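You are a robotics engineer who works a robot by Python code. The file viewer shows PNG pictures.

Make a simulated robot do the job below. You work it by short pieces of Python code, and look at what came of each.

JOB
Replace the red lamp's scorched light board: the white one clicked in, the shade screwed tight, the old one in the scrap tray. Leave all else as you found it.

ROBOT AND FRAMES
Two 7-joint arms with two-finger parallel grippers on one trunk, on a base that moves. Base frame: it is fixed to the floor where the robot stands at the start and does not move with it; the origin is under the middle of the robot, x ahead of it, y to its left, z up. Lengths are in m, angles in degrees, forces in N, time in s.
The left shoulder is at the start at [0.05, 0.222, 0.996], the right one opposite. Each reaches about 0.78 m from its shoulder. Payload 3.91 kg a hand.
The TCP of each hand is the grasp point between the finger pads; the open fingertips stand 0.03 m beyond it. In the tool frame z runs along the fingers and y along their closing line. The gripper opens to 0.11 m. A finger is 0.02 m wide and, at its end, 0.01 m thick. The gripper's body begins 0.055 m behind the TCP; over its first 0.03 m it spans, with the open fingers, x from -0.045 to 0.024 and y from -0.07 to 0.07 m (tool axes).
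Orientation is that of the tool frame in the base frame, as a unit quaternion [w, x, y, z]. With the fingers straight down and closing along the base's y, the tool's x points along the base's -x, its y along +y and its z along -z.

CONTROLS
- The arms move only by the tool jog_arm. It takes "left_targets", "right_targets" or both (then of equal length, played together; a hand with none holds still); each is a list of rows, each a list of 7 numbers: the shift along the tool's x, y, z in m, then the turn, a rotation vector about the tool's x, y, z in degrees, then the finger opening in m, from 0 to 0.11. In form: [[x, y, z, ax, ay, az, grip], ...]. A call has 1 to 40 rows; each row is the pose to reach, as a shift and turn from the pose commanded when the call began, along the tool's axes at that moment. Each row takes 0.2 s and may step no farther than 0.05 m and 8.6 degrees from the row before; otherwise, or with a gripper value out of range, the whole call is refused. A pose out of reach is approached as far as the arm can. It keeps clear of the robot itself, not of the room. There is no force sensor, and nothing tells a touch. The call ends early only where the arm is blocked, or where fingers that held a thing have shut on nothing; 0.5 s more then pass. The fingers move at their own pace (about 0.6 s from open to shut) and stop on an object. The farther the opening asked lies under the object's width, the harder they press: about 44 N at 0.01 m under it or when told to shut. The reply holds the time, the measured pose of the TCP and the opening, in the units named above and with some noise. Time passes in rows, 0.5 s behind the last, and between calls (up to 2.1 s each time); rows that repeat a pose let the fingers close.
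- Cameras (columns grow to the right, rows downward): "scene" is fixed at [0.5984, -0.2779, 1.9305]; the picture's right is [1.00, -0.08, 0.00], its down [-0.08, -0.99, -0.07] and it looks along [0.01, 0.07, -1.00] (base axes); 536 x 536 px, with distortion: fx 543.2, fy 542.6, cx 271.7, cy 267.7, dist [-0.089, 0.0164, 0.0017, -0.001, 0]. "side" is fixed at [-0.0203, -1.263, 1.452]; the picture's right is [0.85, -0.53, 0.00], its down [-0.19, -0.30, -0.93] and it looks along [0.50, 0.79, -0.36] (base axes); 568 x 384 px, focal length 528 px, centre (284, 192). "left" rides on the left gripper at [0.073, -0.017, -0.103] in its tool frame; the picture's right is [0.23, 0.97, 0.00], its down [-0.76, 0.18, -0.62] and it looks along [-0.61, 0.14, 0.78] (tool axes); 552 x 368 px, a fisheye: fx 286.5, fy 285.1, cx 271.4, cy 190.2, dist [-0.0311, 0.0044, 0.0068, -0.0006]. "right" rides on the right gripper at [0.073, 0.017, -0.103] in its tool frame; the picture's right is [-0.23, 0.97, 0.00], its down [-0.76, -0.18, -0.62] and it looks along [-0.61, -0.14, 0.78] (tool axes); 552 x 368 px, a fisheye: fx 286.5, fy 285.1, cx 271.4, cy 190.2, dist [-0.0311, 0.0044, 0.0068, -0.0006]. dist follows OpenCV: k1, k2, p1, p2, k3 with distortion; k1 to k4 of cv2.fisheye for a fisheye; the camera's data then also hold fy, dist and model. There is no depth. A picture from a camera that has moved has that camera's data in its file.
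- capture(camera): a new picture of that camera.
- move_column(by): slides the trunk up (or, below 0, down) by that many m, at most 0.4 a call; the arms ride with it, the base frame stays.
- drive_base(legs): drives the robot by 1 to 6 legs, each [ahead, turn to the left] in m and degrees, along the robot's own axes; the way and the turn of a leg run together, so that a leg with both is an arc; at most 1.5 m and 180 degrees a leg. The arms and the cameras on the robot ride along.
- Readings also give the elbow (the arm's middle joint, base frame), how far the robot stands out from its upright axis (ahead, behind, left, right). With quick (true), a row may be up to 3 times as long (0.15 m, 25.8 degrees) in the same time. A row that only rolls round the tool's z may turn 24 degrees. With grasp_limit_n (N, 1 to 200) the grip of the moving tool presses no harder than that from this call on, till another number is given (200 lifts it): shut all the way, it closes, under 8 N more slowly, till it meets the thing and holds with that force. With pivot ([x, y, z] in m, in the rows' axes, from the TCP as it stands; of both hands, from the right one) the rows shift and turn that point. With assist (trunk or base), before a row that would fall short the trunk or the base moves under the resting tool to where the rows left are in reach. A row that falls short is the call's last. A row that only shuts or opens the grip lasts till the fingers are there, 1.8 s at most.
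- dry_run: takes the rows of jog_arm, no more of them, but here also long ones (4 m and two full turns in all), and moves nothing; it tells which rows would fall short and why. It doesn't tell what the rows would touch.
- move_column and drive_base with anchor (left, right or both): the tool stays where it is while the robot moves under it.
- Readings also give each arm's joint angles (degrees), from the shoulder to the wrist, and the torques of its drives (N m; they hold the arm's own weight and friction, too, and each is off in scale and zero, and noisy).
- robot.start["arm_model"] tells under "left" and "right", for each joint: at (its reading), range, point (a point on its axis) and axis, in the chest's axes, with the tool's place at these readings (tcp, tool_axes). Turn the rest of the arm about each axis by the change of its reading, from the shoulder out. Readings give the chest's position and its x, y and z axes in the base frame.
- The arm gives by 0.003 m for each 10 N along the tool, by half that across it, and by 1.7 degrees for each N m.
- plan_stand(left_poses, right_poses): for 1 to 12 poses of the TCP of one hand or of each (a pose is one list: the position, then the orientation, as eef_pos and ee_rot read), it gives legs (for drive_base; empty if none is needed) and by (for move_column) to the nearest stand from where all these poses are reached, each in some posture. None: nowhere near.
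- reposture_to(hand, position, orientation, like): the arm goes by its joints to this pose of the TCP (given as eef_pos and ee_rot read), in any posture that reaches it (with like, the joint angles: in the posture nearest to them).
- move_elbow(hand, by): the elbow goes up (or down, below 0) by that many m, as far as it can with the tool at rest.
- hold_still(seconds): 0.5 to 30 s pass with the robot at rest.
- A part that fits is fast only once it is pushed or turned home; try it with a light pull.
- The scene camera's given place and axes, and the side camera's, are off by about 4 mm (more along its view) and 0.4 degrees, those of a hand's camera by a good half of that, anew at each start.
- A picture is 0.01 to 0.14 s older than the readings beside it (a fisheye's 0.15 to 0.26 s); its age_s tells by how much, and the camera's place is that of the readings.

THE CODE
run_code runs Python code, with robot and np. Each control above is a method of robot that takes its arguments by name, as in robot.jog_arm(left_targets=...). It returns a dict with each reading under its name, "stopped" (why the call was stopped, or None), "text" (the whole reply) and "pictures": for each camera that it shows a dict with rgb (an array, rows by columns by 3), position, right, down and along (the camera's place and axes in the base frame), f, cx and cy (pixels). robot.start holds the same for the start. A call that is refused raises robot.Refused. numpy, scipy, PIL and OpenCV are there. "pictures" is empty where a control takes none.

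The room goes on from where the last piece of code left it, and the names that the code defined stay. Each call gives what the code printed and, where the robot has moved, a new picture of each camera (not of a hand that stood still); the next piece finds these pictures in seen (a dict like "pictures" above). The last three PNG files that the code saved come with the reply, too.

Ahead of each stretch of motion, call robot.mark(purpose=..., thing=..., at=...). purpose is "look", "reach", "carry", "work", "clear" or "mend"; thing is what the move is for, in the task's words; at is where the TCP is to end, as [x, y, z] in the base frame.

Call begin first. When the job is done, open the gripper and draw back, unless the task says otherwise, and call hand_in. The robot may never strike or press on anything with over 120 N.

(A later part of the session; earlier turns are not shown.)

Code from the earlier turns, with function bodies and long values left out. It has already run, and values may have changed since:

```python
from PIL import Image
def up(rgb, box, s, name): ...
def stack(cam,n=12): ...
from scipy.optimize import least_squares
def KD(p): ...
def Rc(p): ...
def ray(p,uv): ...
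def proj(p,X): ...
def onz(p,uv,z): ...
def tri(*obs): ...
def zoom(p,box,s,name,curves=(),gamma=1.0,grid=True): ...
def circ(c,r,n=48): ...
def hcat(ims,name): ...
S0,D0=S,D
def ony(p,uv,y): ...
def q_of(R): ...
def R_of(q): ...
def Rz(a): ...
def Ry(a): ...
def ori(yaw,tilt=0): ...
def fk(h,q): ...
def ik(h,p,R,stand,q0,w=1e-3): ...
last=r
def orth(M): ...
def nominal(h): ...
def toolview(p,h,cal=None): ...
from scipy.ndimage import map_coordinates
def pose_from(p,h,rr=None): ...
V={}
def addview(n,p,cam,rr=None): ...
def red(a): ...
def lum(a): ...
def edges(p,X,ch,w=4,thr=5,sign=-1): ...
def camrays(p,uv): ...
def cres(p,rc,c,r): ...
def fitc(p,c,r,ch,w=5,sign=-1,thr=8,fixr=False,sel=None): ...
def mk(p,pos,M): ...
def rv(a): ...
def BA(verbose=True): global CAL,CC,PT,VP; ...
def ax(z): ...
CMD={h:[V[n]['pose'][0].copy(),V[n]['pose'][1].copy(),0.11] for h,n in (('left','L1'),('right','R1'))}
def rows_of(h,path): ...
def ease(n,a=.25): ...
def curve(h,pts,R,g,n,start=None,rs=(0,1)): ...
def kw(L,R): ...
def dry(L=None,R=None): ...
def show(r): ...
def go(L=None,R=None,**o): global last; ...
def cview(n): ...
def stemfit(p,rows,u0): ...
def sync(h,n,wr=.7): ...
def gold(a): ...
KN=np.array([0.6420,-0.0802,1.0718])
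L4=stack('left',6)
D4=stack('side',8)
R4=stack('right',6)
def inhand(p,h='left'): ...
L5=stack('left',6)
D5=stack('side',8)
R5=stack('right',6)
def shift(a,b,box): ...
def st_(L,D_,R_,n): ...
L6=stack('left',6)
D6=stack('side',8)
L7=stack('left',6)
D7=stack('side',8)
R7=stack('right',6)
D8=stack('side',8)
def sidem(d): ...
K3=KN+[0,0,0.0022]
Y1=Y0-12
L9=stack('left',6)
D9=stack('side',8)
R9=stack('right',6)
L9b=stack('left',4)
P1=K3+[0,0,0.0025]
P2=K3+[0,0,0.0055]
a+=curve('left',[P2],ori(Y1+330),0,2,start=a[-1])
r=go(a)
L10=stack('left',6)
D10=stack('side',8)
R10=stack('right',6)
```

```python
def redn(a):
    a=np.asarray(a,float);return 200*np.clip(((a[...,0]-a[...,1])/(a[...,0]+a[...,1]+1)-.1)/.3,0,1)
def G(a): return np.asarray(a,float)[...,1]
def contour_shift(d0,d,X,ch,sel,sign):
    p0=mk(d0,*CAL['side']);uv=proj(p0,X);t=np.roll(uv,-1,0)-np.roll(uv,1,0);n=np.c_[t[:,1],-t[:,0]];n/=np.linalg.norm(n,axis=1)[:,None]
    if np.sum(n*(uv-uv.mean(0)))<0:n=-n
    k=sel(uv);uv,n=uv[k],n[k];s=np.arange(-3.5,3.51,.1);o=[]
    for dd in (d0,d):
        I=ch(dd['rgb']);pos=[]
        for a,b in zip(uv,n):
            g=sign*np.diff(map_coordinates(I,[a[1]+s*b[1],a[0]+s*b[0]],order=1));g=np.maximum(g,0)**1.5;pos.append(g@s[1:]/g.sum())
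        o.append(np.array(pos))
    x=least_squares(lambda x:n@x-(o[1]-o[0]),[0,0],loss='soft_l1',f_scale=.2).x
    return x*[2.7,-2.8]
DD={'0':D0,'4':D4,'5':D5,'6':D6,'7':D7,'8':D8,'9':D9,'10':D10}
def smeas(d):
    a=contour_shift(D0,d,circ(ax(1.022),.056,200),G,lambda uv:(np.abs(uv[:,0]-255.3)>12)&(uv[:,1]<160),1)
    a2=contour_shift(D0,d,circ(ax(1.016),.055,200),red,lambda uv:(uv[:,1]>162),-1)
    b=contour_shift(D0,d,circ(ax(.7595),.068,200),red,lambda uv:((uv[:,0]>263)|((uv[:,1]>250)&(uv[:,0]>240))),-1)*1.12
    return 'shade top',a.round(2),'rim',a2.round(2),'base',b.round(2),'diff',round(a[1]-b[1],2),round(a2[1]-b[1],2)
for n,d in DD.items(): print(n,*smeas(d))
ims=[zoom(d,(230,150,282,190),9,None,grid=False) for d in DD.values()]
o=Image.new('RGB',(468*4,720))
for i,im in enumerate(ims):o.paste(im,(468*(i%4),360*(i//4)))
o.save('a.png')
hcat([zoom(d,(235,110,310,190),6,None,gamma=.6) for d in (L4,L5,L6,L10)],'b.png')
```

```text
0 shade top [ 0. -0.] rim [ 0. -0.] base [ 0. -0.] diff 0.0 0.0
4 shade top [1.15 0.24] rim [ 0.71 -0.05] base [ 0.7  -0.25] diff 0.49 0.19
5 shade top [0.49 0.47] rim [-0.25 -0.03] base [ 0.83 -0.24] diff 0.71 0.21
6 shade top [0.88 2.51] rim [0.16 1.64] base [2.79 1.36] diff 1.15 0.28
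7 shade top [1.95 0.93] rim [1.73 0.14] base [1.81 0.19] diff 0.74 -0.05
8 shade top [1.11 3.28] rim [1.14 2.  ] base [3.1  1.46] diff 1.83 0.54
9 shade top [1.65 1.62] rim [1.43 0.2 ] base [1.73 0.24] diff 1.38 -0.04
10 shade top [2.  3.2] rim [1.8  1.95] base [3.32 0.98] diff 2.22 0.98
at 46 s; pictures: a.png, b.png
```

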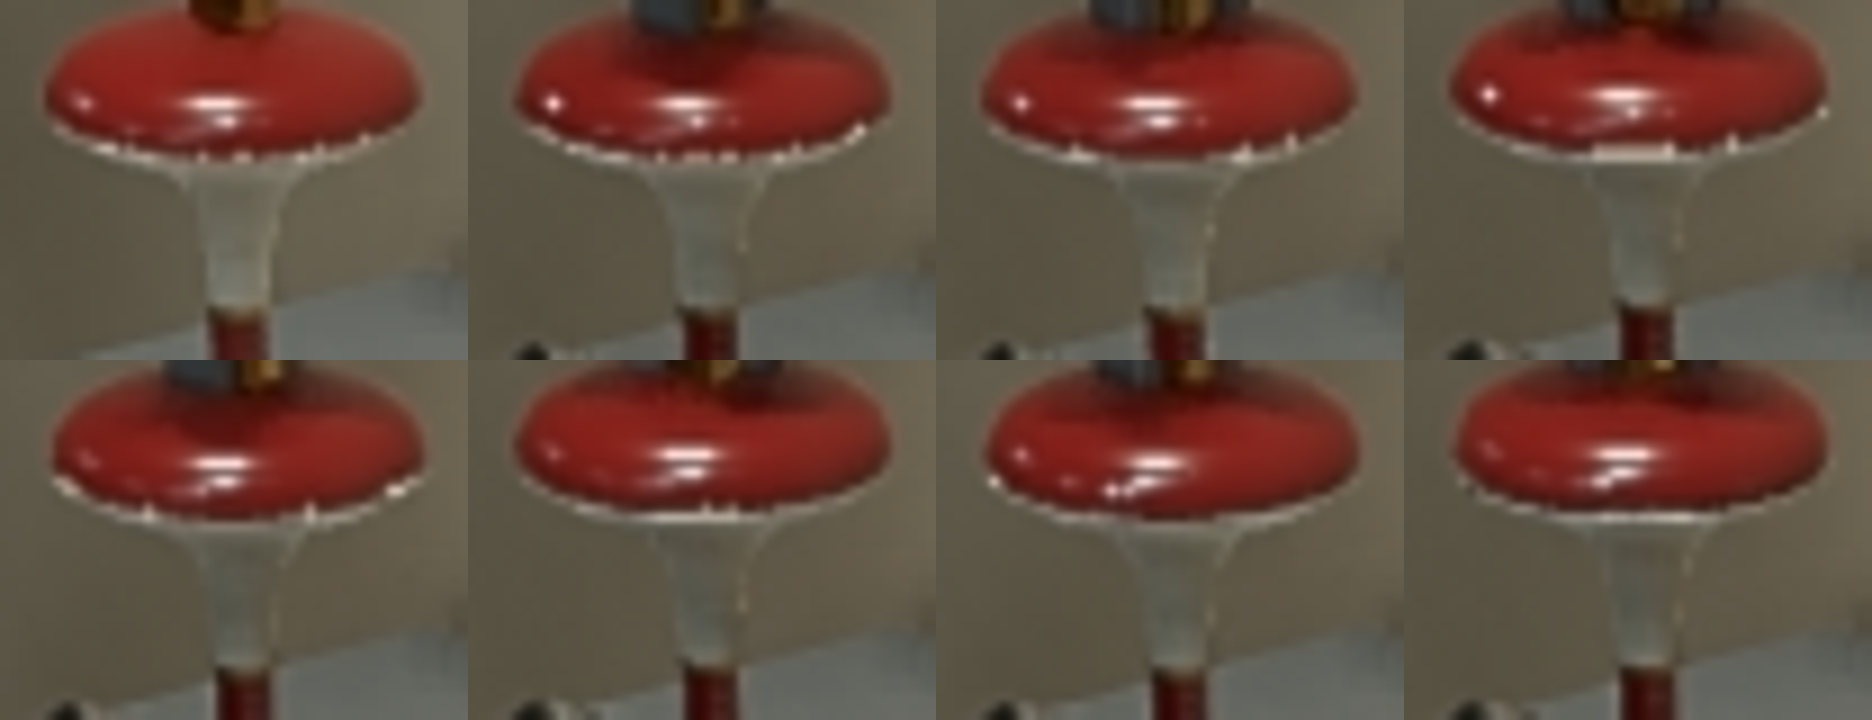

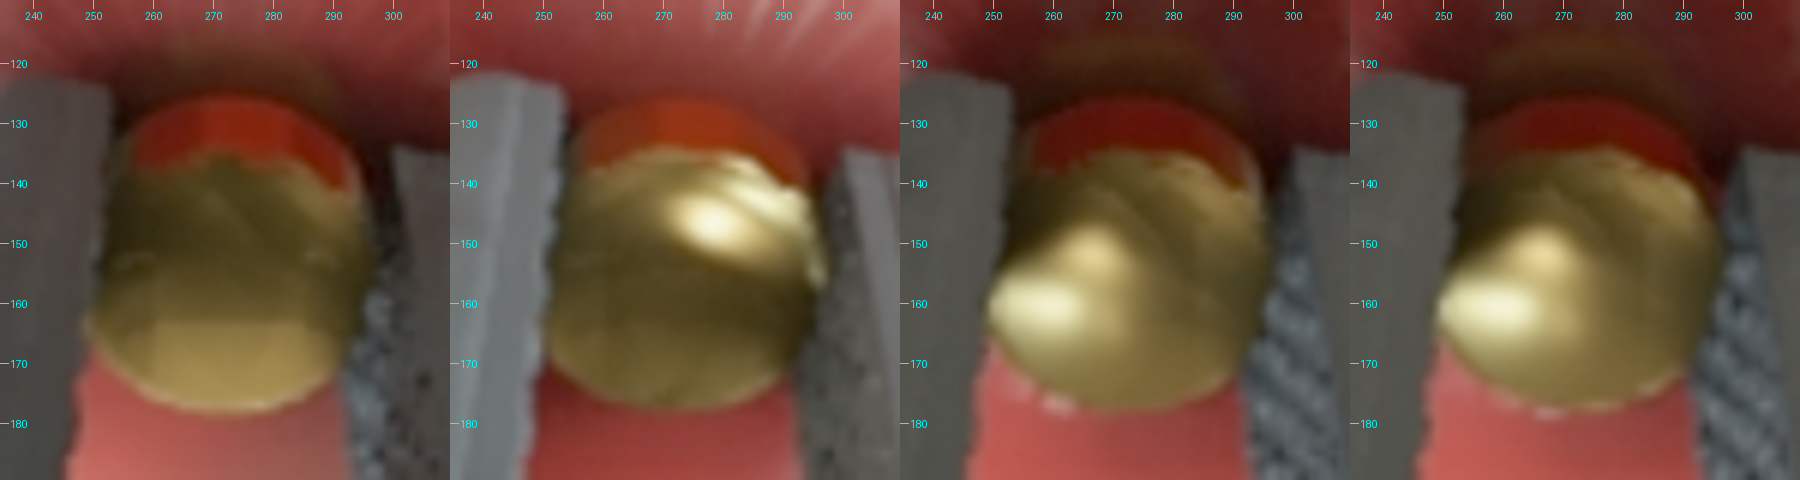

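```python
K4=KN+[0,0,0.0022]
robot.mark(purpose='work',thing="shade",at=list(K4))
Rn=CMD['left'][1]
a=curve('left',[K4+[0,0,.001]],None,0,2);a+=[(a[-1][0],Rn,0.042)]
a+=curve('left',[K4],lambda u:ori(Y1+330-330*u),0.042,19,start=a[-1])
a+=[(K4,ori(Y1),0.028),(K4,ori(Y1),0.0)]
r=go(a)
def snap(n):
    L=stack('left',6);addview('L'+n,L,'left',last);DD[n]=stack('side',8);R_=stack('right',6);addview('R'+n,R_,'right',last)
def shade_in_hand(n):
    p=inhand(V['L'+n]['p']);c,r_,e=fitc(p,[0,0,-.05],.055,red);rc=camrays(p,e)
    s=least_squares(lambda x:cres(p,rc,x,.0552),c,loss='cauchy',f_scale=.4,x_scale=.001)
    print(n,s.x,len(e),V['L'+n]['pose'][0],V['L'+n]['pose'][0][2]+s.x[2]);return s.x
snap('11');shade_in_hand('11');print(*smeas(DD['11']))
print(shift(L9,V['L11']['p'],(370,105,470,205)),shift(L9,V['L11']['p'],(150,175,182,203)))
hcat([zoom(d,(170,0,380,210),4,None,gamma=.7) for d in (L9,V['L11']['p'])],'b.png')
```

```text
left pos [ 0.643  -0.0802  1.0735] err mm [ 1.   0.  -0.5] rot err [-0.05 -0.25 -0.02] w 0.0236
   q [108.7, 40.0, -86.0, 107.4, -71.4, 100.6, -159.4] tq [9.75, -0.99, 7.13, -2.1, 0.15, 0.0, 0.25] elbow [0.6594, 0.2032, 1.2029]
right pos [ 0.6377 -0.0848  0.8651] err mm [ 0.3 -0.9  1.1] rot err [ 0.05  0.01 -0.15] w 0.0177
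   q [72.6, 19.0, -103.2, 104.0, -151.5, 22.5, -133.2] tq [11.3, -1.69, 5.68, 1.58, -0.23, -0.53, 0.04] elbow [0.3746, -0.4368, 1.0343]
t 52.0 chest [0.2283, -0.0184, 1.1246] stopped None
11 [ 0.0018  0.0001 -0.0493] 46 [ 0.6417 -0.0796  1.0743] 1.0249730082004447
shade top [2.28 2.25] rim [1.05 0.88] base [1.88 0.23] diff 2.02 0.65
[-0.8831 -0.1549] [-0.8993  0.5013]
at 52 s; pictures: scene, left, side, b.png
```

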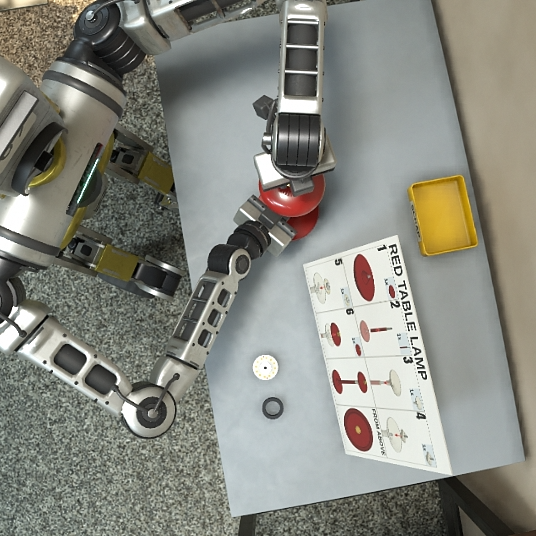

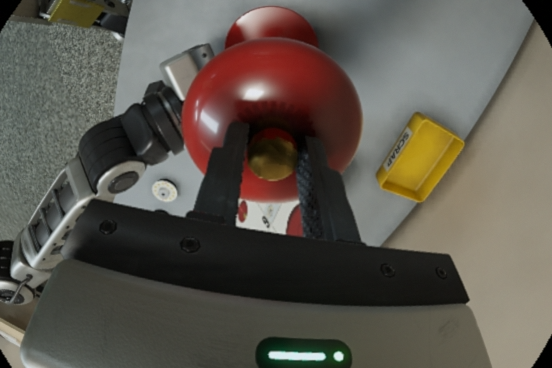

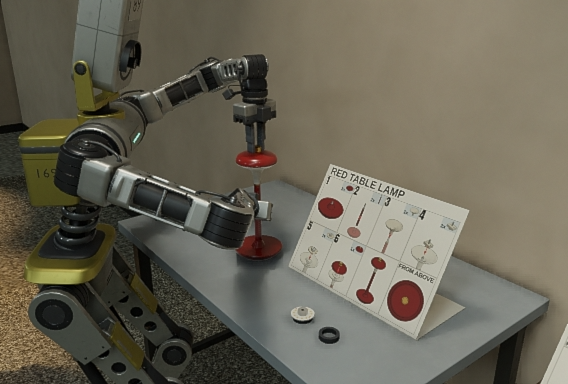

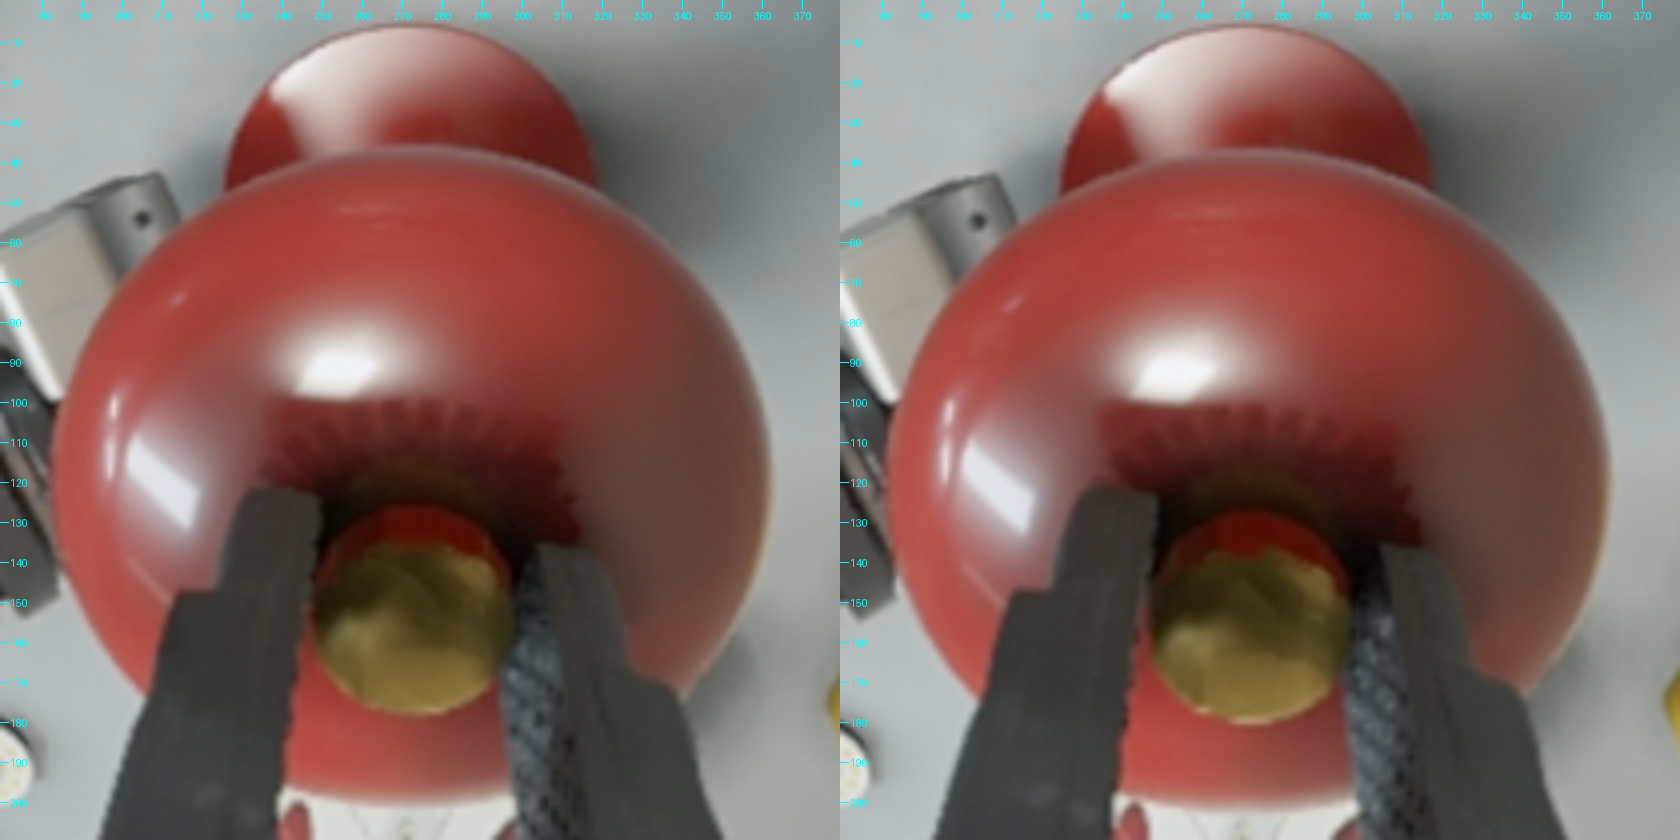

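```python
def unscrew(K):
    P1=K+[0,0,0.0015];P2=K+[0,0,0.0045]
    robot.mark(purpose='work',thing="shade",at=list(P2))
    a=[(P1,ori(Y1+4),0)]
    a+=curve('left',[P1],lambda u:ori(Y1+4+322*u),0,19,start=a[-1])
    a+=curve('left',[P2],ori(Y1+330),0,2,start=a[-1])
    return go(a)
r=unscrew(K4)
snap('12');shade_in_hand('12');print(*smeas(DD['12']))
hcat([zoom(d,(228,138,284,192),10,None) for d in (D4,D10,DD['12'])],'a.png')
```

```text
left pos [ 0.6408 -0.0808  1.0783] err mm [-1.2 -0.6 -0.2] rot err [-0.05 -0.32  0.01] w 0.0236
   q [143.7, 30.4, -129.4, 107.0, -48.2, 74.7, 155.6] tq [8.7, -1.39, 5.02, -4.77, 0.03, -0.04, 0.26] elbow [0.5885, 0.1981, 1.3315]
right pos [ 0.6373 -0.0846  0.8651] err mm [-0.1 -0.7  1.1] rot err [ 0.02  0.33 -0.12] w 0.0177
   q [72.7, 19.0, -103.2, 104.0, -151.4, 22.6, -133.1] tq [12.38, -0.74, 6.19, 0.7, -0.33, -0.27, -0.05] elbow [0.3746, -0.4368, 1.0343]
t 56.9 chest [0.2282, -0.0184, 1.1243] stopped None
12 [ 0.001   0.     -0.0507] 38 [ 0.6408 -0.0796  1.0791] 1.0283757770673911
shade top [1.05 5.33] rim [1.36 3.76] base [ 1.87 -0.26] diff 5.59 4.02
at 57 s; pictures: scene, left, side, a.png
```

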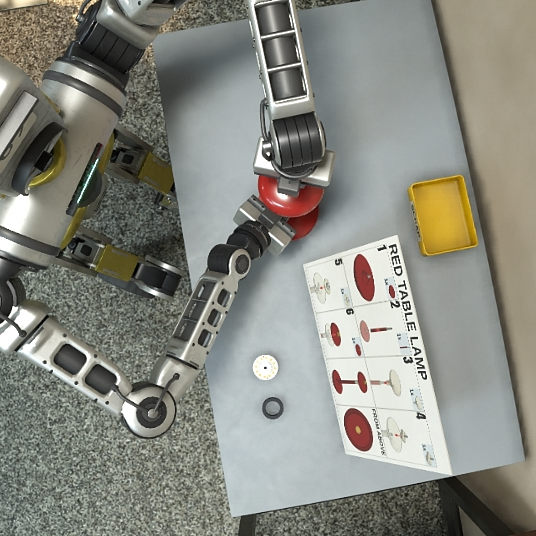

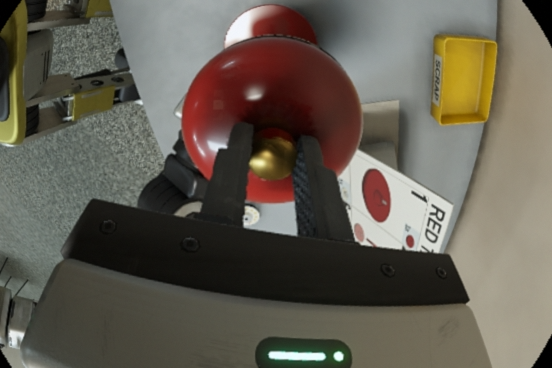

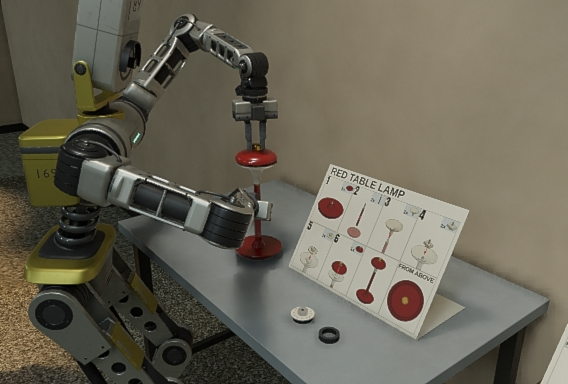

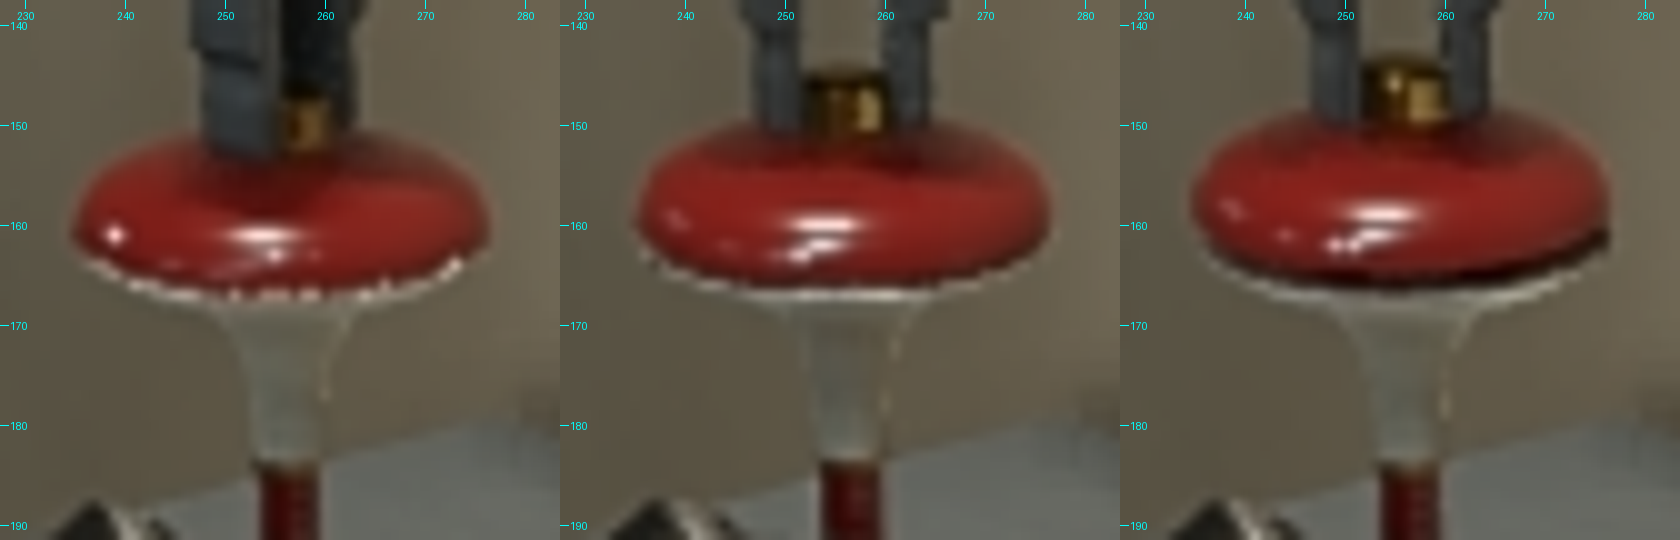

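```python
SP=np.array([0.66,0.12])
robot.mark(purpose='carry',thing="shade",at=[0.66,0.12,0.795])
p0=CMD['left'][0].copy();Rn=CMD['left'][1]
a=[(p0+[0,0,d],Rn,0) for d in (.003,.008,.015,.024,.034)]
Ya=Y1+330
b=curve('left',[p0+[0,0.01,.085],[0.66,0.14,1.16],[0.66,0.12,1.02],np.r_[SP,0.90]],lambda u:ori(Ya+(150-Ya)*u),0,20,start=a[-1])
dry(a+b)
print(np.array([x[0] for x in b]))
r=go(a+b)
snap('13');shade_in_hand('13');S13=stack('scene',10)
hcat([zoom(S13,(250,145,330,225),10,None),zoom(DD['13'],(228,138,284,192),14,None)],'a.png')
zoom(V['R13']['p'],(260,20,460,220),5,'b.png')
```

```text
left_targets 25 max step 0.031 6.9
every row is in reach
[[ 0.642  -0.0799  1.1138]
 [ 0.6421 -0.0783  1.1177]
 [ 0.6424 -0.0738  1.1235]
 [ 0.6431 -0.0643  1.1302]
 [ 0.6444 -0.0476  1.1361]
 [ 0.6462 -0.0253  1.1388]
 [ 0.6483 -0.0011  1.1373]
 [ 0.6504  0.0234  1.1315]
 [ 0.6525  0.0466  1.1212]
 [ 0.6544  0.0674  1.1067]
 [ 0.656   0.0851  1.088 ]
 [ 0.6574  0.0991  1.0656]
 [ 0.6585  0.1093  1.0398]
 [ 0.6592  0.1158  1.0113]
 [ 0.6597  0.1192  0.9806]
 [ 0.6599  0.1202  0.9518]
 [ 0.66    0.1202  0.9291]
 [ 0.66    0.1201  0.9129]
 [ 0.66    0.12    0.9032]
 [ 0.66    0.12    0.9   ]]
left pos [ 0.6418 -0.0813  1.1116] err mm [ -18.2 -201.3  211.6] rot err [ -0.45  -0.15 102.91] w 0.0
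   q [146.6, 29.7, -128.2, 103.3, -44.9, 79.2, 153.3] tq [8.71, -0.89, 5.35, -4.95, 0.21, 0.06, 0.21] elbow [0.5739, 0.1998, 1.3423]
right pos [ 0.6372 -0.0847  0.8651] err mm [-0.2 -0.8  1.1] rot err [ 0.08  0.19 -0.11] w 0.0177
   q [72.7, 19.1, -103.2, 104.0, -151.4, 22.5, -133.1] tq [11.87, -1.23, 6.36, 0.74, -0.37, -0.49, -0.02] elbow [0.3726, -0.4356, 1.0355]
t 58.2 chest [0.2281, -0.0184, 1.1242] stopped stopped in row 6 (left hand): the held thing left the tool; the commanded pose is now the measured one
t: 58.2
left_eef_pos: [0.6418, -0.0813, 1.1116]
left_ee_rot: [0.003, 0.804, 0.594, 0.002]
left_gripper_width: 0.0
left_joint angles: [146.6, 29.7, -128.2, 103.3, -44.9, 79.2, 153.3]
left_joint torques: [8.71, -0.89, 5.35, -4.95, 0.21, 0.06, 0.21]
left_elbow: [0.5739, 0.1998, 1.3423]
right_eef_pos: [0.6372, -0.0847, 0.8651]
right_ee_rot: [0.461, -0.33, 0.801, 0.192]
right_gripper_width: 0.0177
right_joint angles: [72.7, 19.1, -103.2, 104.0, -151.4, 22.5, -133.1]
right_joint torques: [11.87, -1.23, 6.36, 0.74, -0.37, -0.49, -0.02]
right_elbow: [0.3726, -0.4356, 1.0355]
left joints allow a turn about the tool's z of: [340.0, -30.0]
trunk travel left (down, up): [-0.367, 0.115]
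robot x, y, heading: [0.2282, -0.0198, -27.8]
stands out: [0.453, 0.293, 0.427, 0.359]
chest position: [0.2281, -0.0184, 1.1242]
chest axes: [[0.884, -0.4676, 0.0002], [0.4676, 0.884, 0.0001], [-0.0002, 0.0, 1.0]]
stopped in row 6 (left hand): the held thing left the tool; the commanded pose is now the measured one
Traceback (most recent call last):
  File "code28", line 10, in <module>
    r=go(a+b)
  File "code10", line 56, in go
    if r['stopped']: print(r['text']);raise RuntimeError('stopped')
                                      ^^^^^^^^^^^^^^^^^^^^^^^^^^^^^
RuntimeError: stopped
at 58 s; pictures: scene, left, side
```

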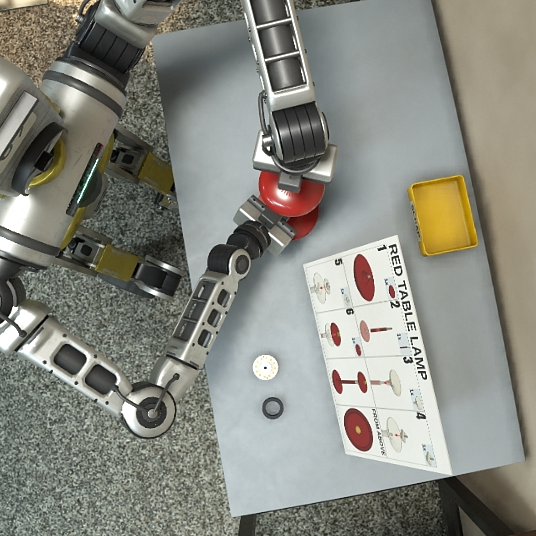

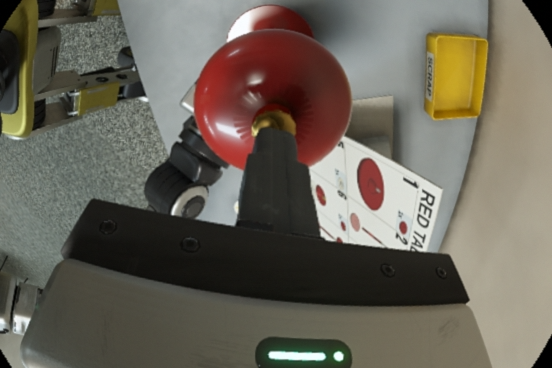

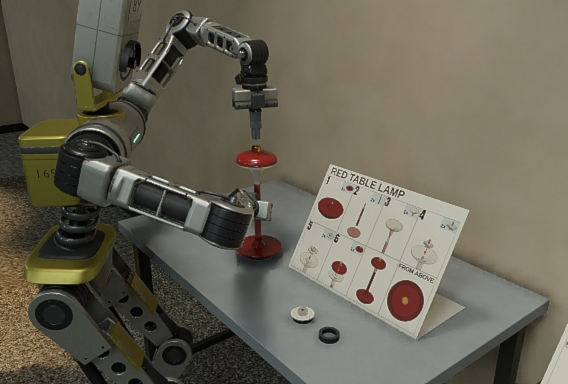

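```python
snap('13')
CMD['left']=[V['L13']['pose'][0].copy(),V['L13']['pose'][1].copy(),0.0]
CMD['right']=[V['R13']['pose'][0].copy(),V['R13']['pose'][1].copy(),0.0]
print(*smeas(DD['13']))
for n in ('11','12','13'): print(n,'R view tray',shift(R4,V['R'+n]['p'],(40,85,170,165)),'base',shift(R4,V['R'+n]['p'],(90,0,340,60)))
p=cview('L13');c,r_,e=fitc(p,ax(1.025),.055,red);rc=camrays(p,e);print(least_squares(lambda x:cres(p,rc,x,.0552),c,loss='cauchy',f_scale=.4,x_scale=.001).x)
hcat([zoom(d,(228,132,284,192),11,None,gamma=.8) for d in (DD['11'],DD['12'],DD['13'])],'a.png')
hcat([zoom(d,(170,0,380,210),4,None,gamma=.7) for d in (V['L12']['p'],V['L13']['p'])],'b.png')
hcat([zoom(d,(0,0,400,260),2,None,gamma=.8) for d in (V['R12']['p'],V['R13']['p'])],'c.png')
```

```text
shade top [2.   2.18] rim [1.17 1.12] base [ 1.6  -0.19] diff 2.36 1.31
11 R view tray [ 0.4866 -0.3182] base [0.3097 0.2072]
12 R view tray [0.4968 0.3646] base [0.0066 0.3548]
13 R view tray [0.4278 0.102 ] base [-0.1291  0.2301]
[ 0.6426 -0.081   1.0319]
at 58 s; pictures: a.png, b.png, c.png
```

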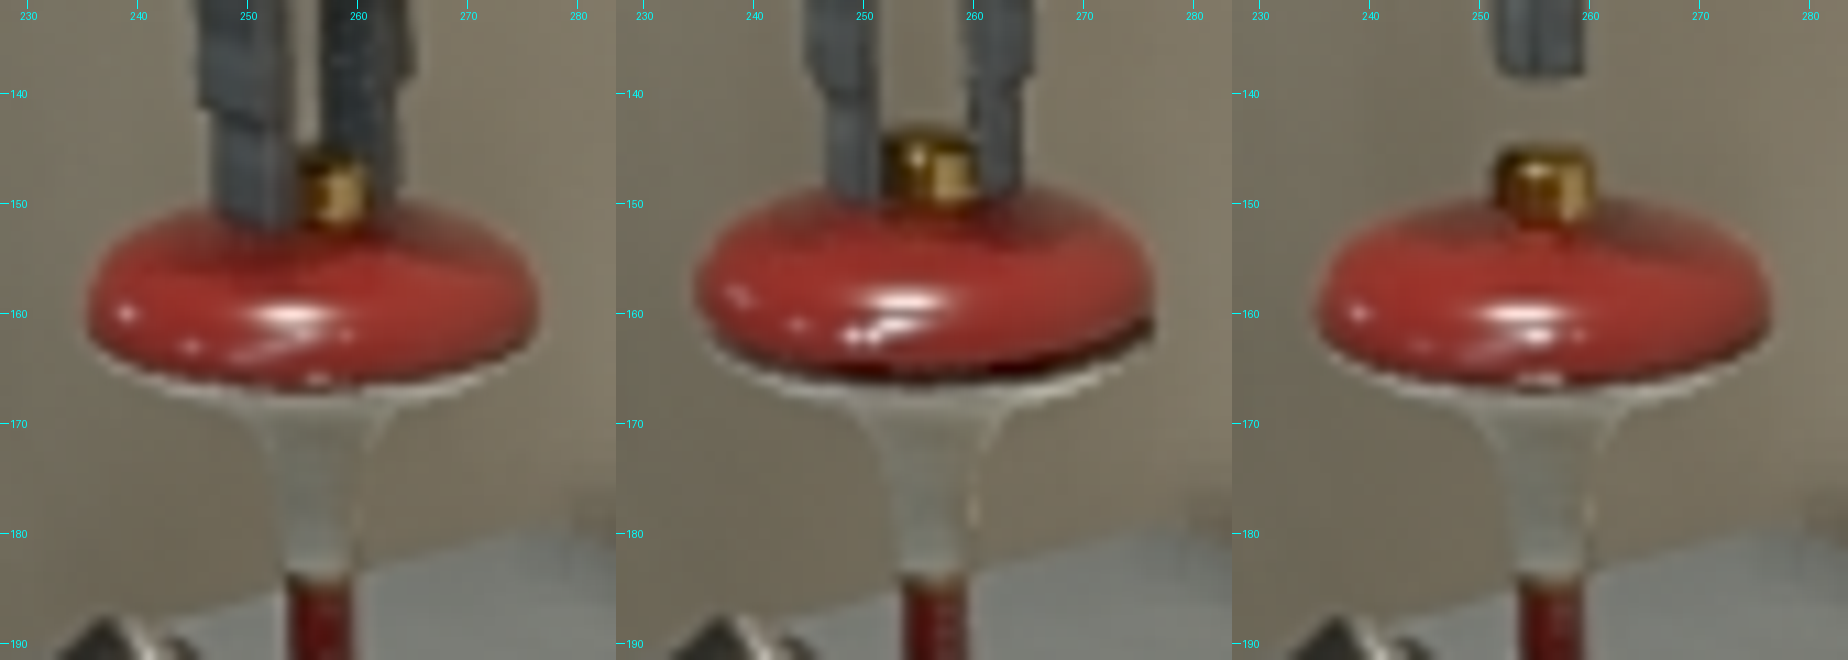

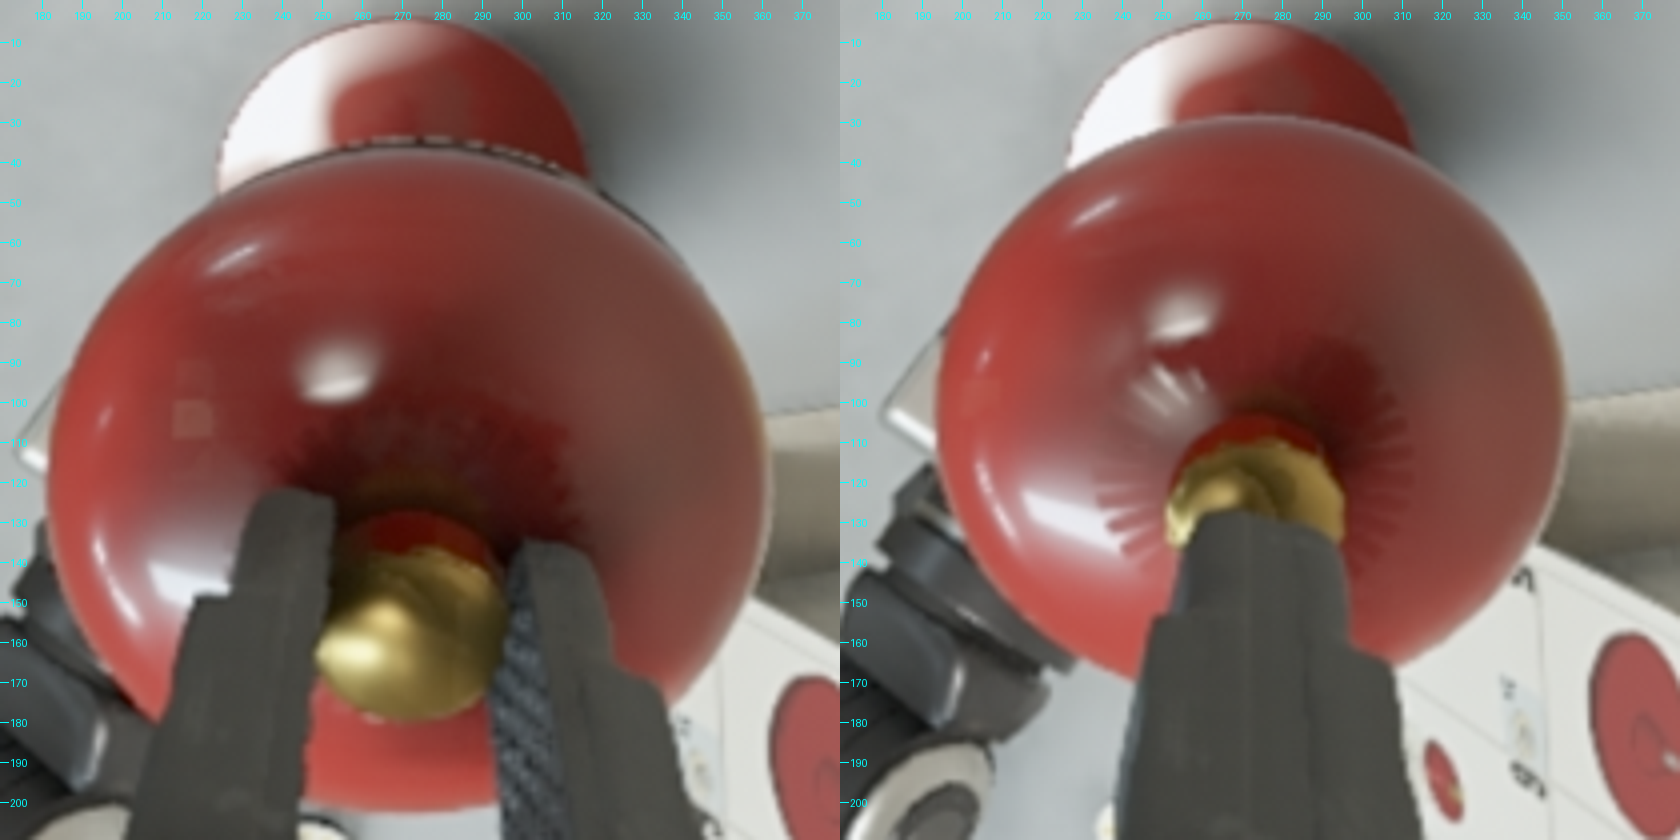

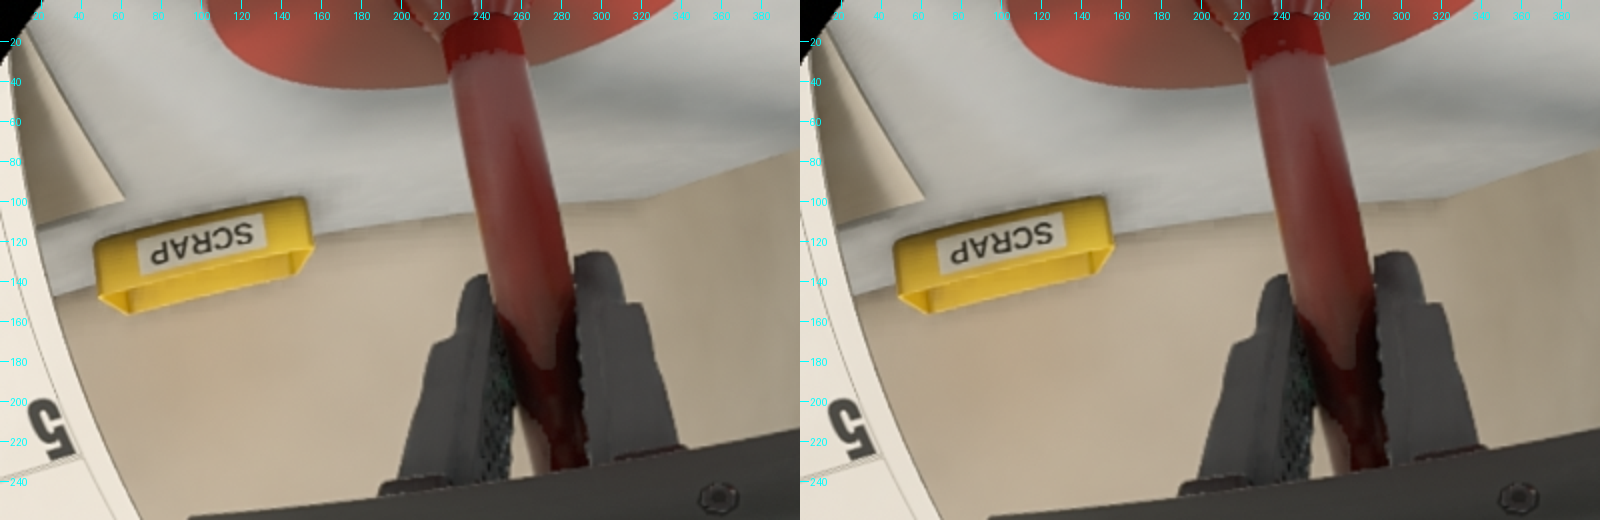

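```python
K5=np.array([0.6428,-0.0806,1.0733])
robot.mark(purpose='mend',thing="shade's knob",at=list(K5))
p0,Rn,_=CMD['left'];Ya=np.degrees(np.arctan2(-Rn[1,0],-Rn[0,0]))%360;print(Ya)
a=curve('left',[p0,K5+[0,0,.03],K5],lambda u:ori(Ya+(105-Ya)*u),0.042,24)
a=[(p,R,0.042) for p,R,g in a]
r=go(a)
snap('14');x=shade_in_hand('14');print(*smeas(DD['14']))
for n in ('9','11','14'):
    t,Rt=V['L'+n]['pose'];p=cview('L'+n)
    print(n,t,fitc(p,np.r_[K5[:2],1.0245],.055,red)[:2],fitc(p,np.r_[K5[:2],1.055],.013,gold,w=3,thr=5)[:2])
hcat([zoom(inhand(V['L'+n]['p']),(170,0,380,210),4,None,[circ([0,0,-.0185],.013),circ([0,0,-.0495],.055)],gamma=.7) for n in ('11','14')],'b.png')
```

```text
252.87987053578206
left pos [ 0.6421 -0.0809  1.073 ] err mm [-0.7 -0.3 -0.3] rot err [ 0.25 -0.05  0.27] w 0.0415
   q [123.9, 38.4, -104.9, 106.8, -63.1, 89.6, 18.0] tq [8.78, -0.63, 7.06, -3.08, 0.08, 0.03, 0.25] elbow [0.6371, 0.2068, 1.257]
right pos [ 0.6373 -0.0847  0.8651] err mm [ 0.   0.1 -0.2] rot err [0.05 0.07 0.01] w 0.0177
   q [72.8, 19.1, -103.2, 104.1, -151.4, 22.5, -133.1] tq [12.21, -1.53, 6.34, 0.99, -0.3, -0.47, 0.0] elbow [0.3726, -0.4356, 1.0355]
t 63.2 chest [0.2273, -0.0195, 1.1245] stopped None
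14 [-0.0002  0.0006 -0.0488] 35 [ 0.6423 -0.0803  1.0732] 1.0244339962655467
shade top [2.01 2.19] rim [1.28 1.18] base [ 1.75 -0.26] diff 2.45 1.44
9 [ 0.6414 -0.0788  1.0743] (array([ 0.642 , -0.08  ,  1.0245]), np.float64(0.05497811235616889)) (array([ 0.6423, -0.0801,  1.055 ]), np.float64(0.012898154526023853))
11 [ 0.6417 -0.0796  1.0743] (array([ 0.6425, -0.0816,  1.0245]), np.float64(0.05541361344630006)) (array([ 0.6428, -0.0819,  1.055 ]), np.float64(0.01314959973326525))
14 [ 0.6423 -0.0803  1.0732] (array([ 0.642 , -0.0806,  1.0245]), np.float64(0.055171108105041604)) (array([ 0.6417, -0.0797,  1.055 ]), np.float64(0.013163028077962156))
at 63 s; pictures: scene, left, side, b.png
```

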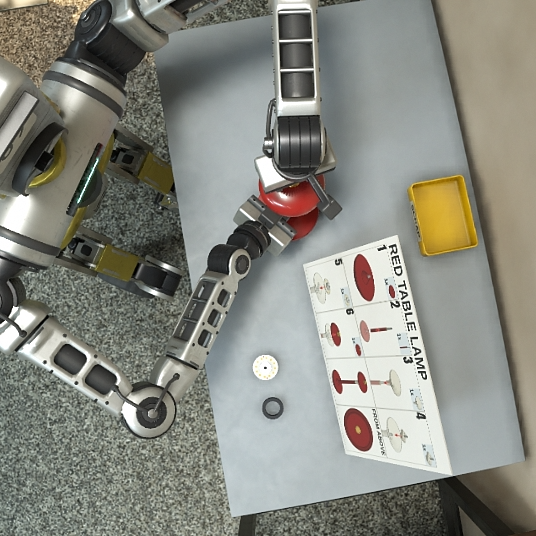

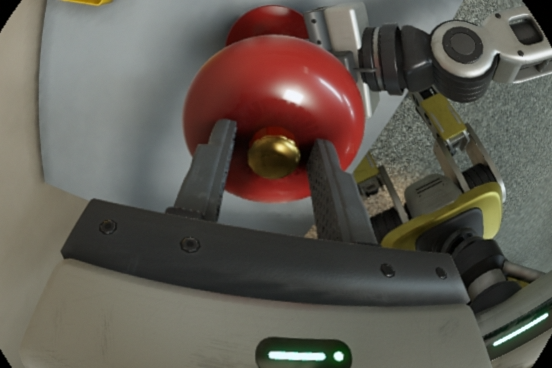

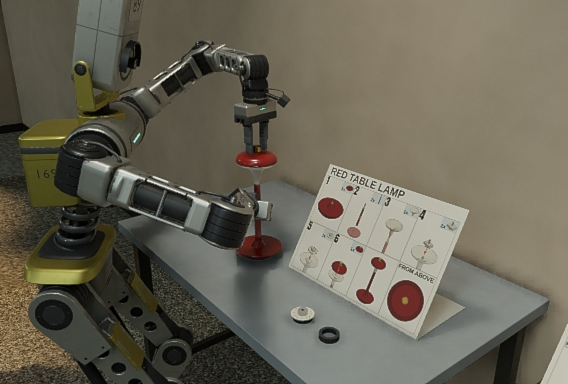

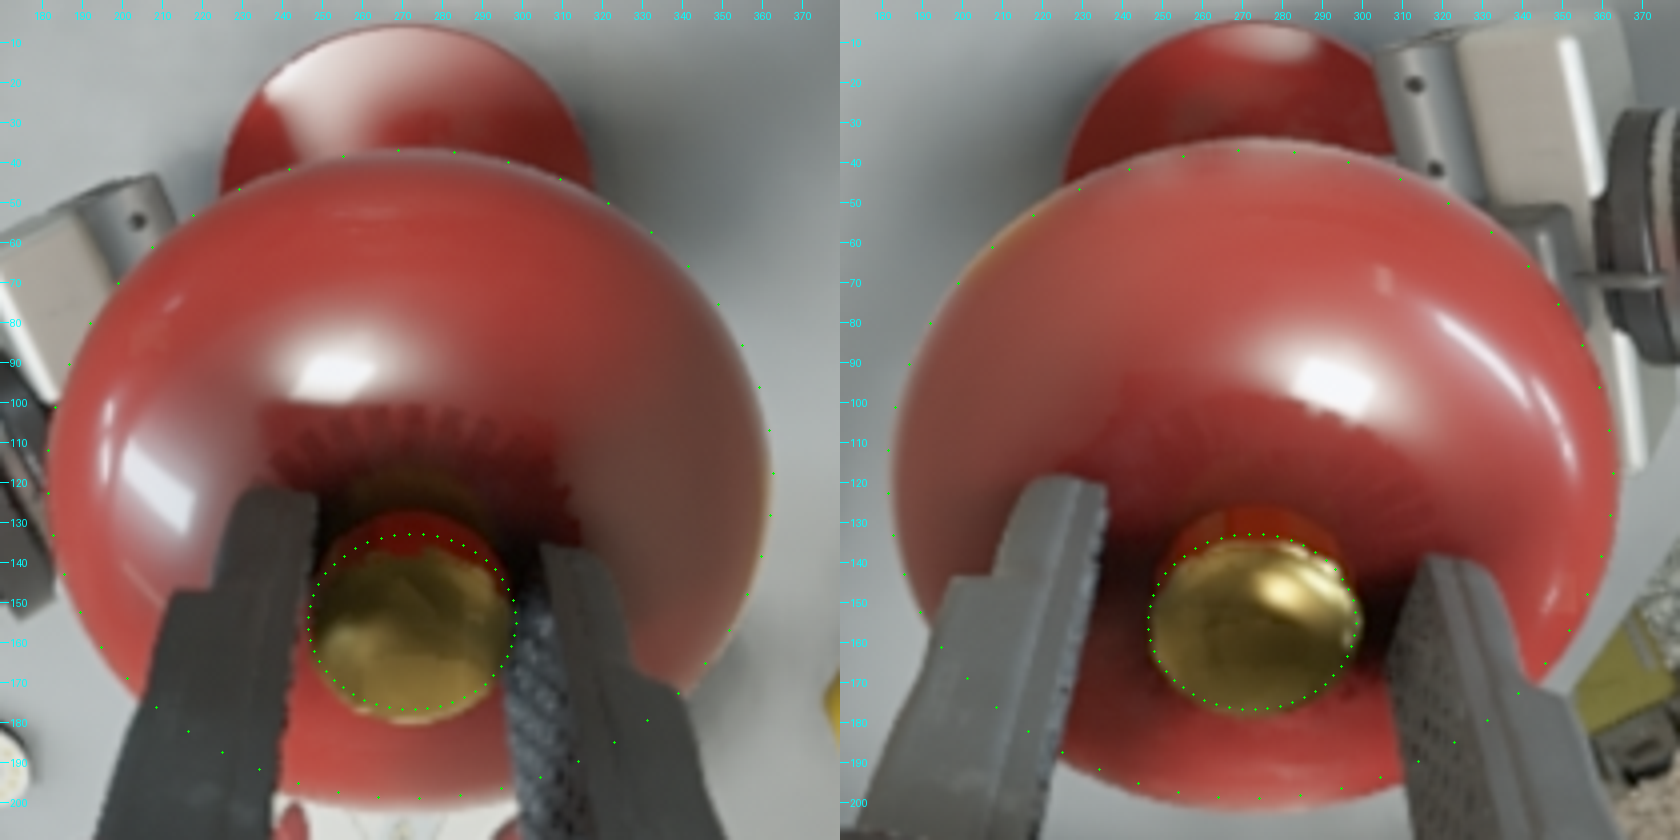

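```python
K5b=K5+[-0.0003,-0.0002,0]
robot.mark(purpose='mend',thing="shade",at=list(K5b+[0,0,.012]))
Rn=CMD['left'][1]
a=[(K5b,Rn,0.028),(K5b,Rn,0.0)]
a+=curve('left',[K5b+[0,0,.012]],ori(165),0,10,start=a[-1])
r=go(a)
snap('15');x=shade_in_hand('15')
hcat([zoom(d,(228,132,284,192),11,None,gamma=.8) for d in (DD['12'],DD['15'])],'a.png')
hcat([zoom(inhand(V['L'+n]['p']),(170,0,380,210),4,None,[circ([0,0,-.0185],.013),circ([0,0,-.0495],.055)],gamma=.7) for n in ('14','15')],'b.png')
```

```text
left pos [ 0.642  -0.0806  1.0848] err mm [-0.5  0.2 -0.5] rot err [-0.14 -0.21  0.07] w 0.0234
   q [131.8, 36.5, -113.0, 106.0, -57.7, 85.5, 74.3] tq [8.9, -1.26, 6.62, -4.04, 0.11, 0.01, 0.27] elbow [0.6219, 0.2066, 1.288]
right pos [ 0.6372 -0.0843  0.8652] err mm [-0.1  0.5 -0.1] rot err [0.14 0.11 0.06] w 0.0176
   q [72.6, 19.0, -103.2, 103.9, -151.4, 22.3, -133.1] tq [12.55, -0.23, 5.97, 0.43, -0.42, -0.06, -0.08] elbow [0.3713, -0.4356, 1.0335]
t 66.5 chest [0.2278, -0.0187, 1.127] stopped None
15 [-0.0005  0.0001 -0.0482] 25 [ 0.6417 -0.0799  1.085 ] 1.0368039076093392
at 67 s; pictures: scene, left, side, a.png, b.png
```

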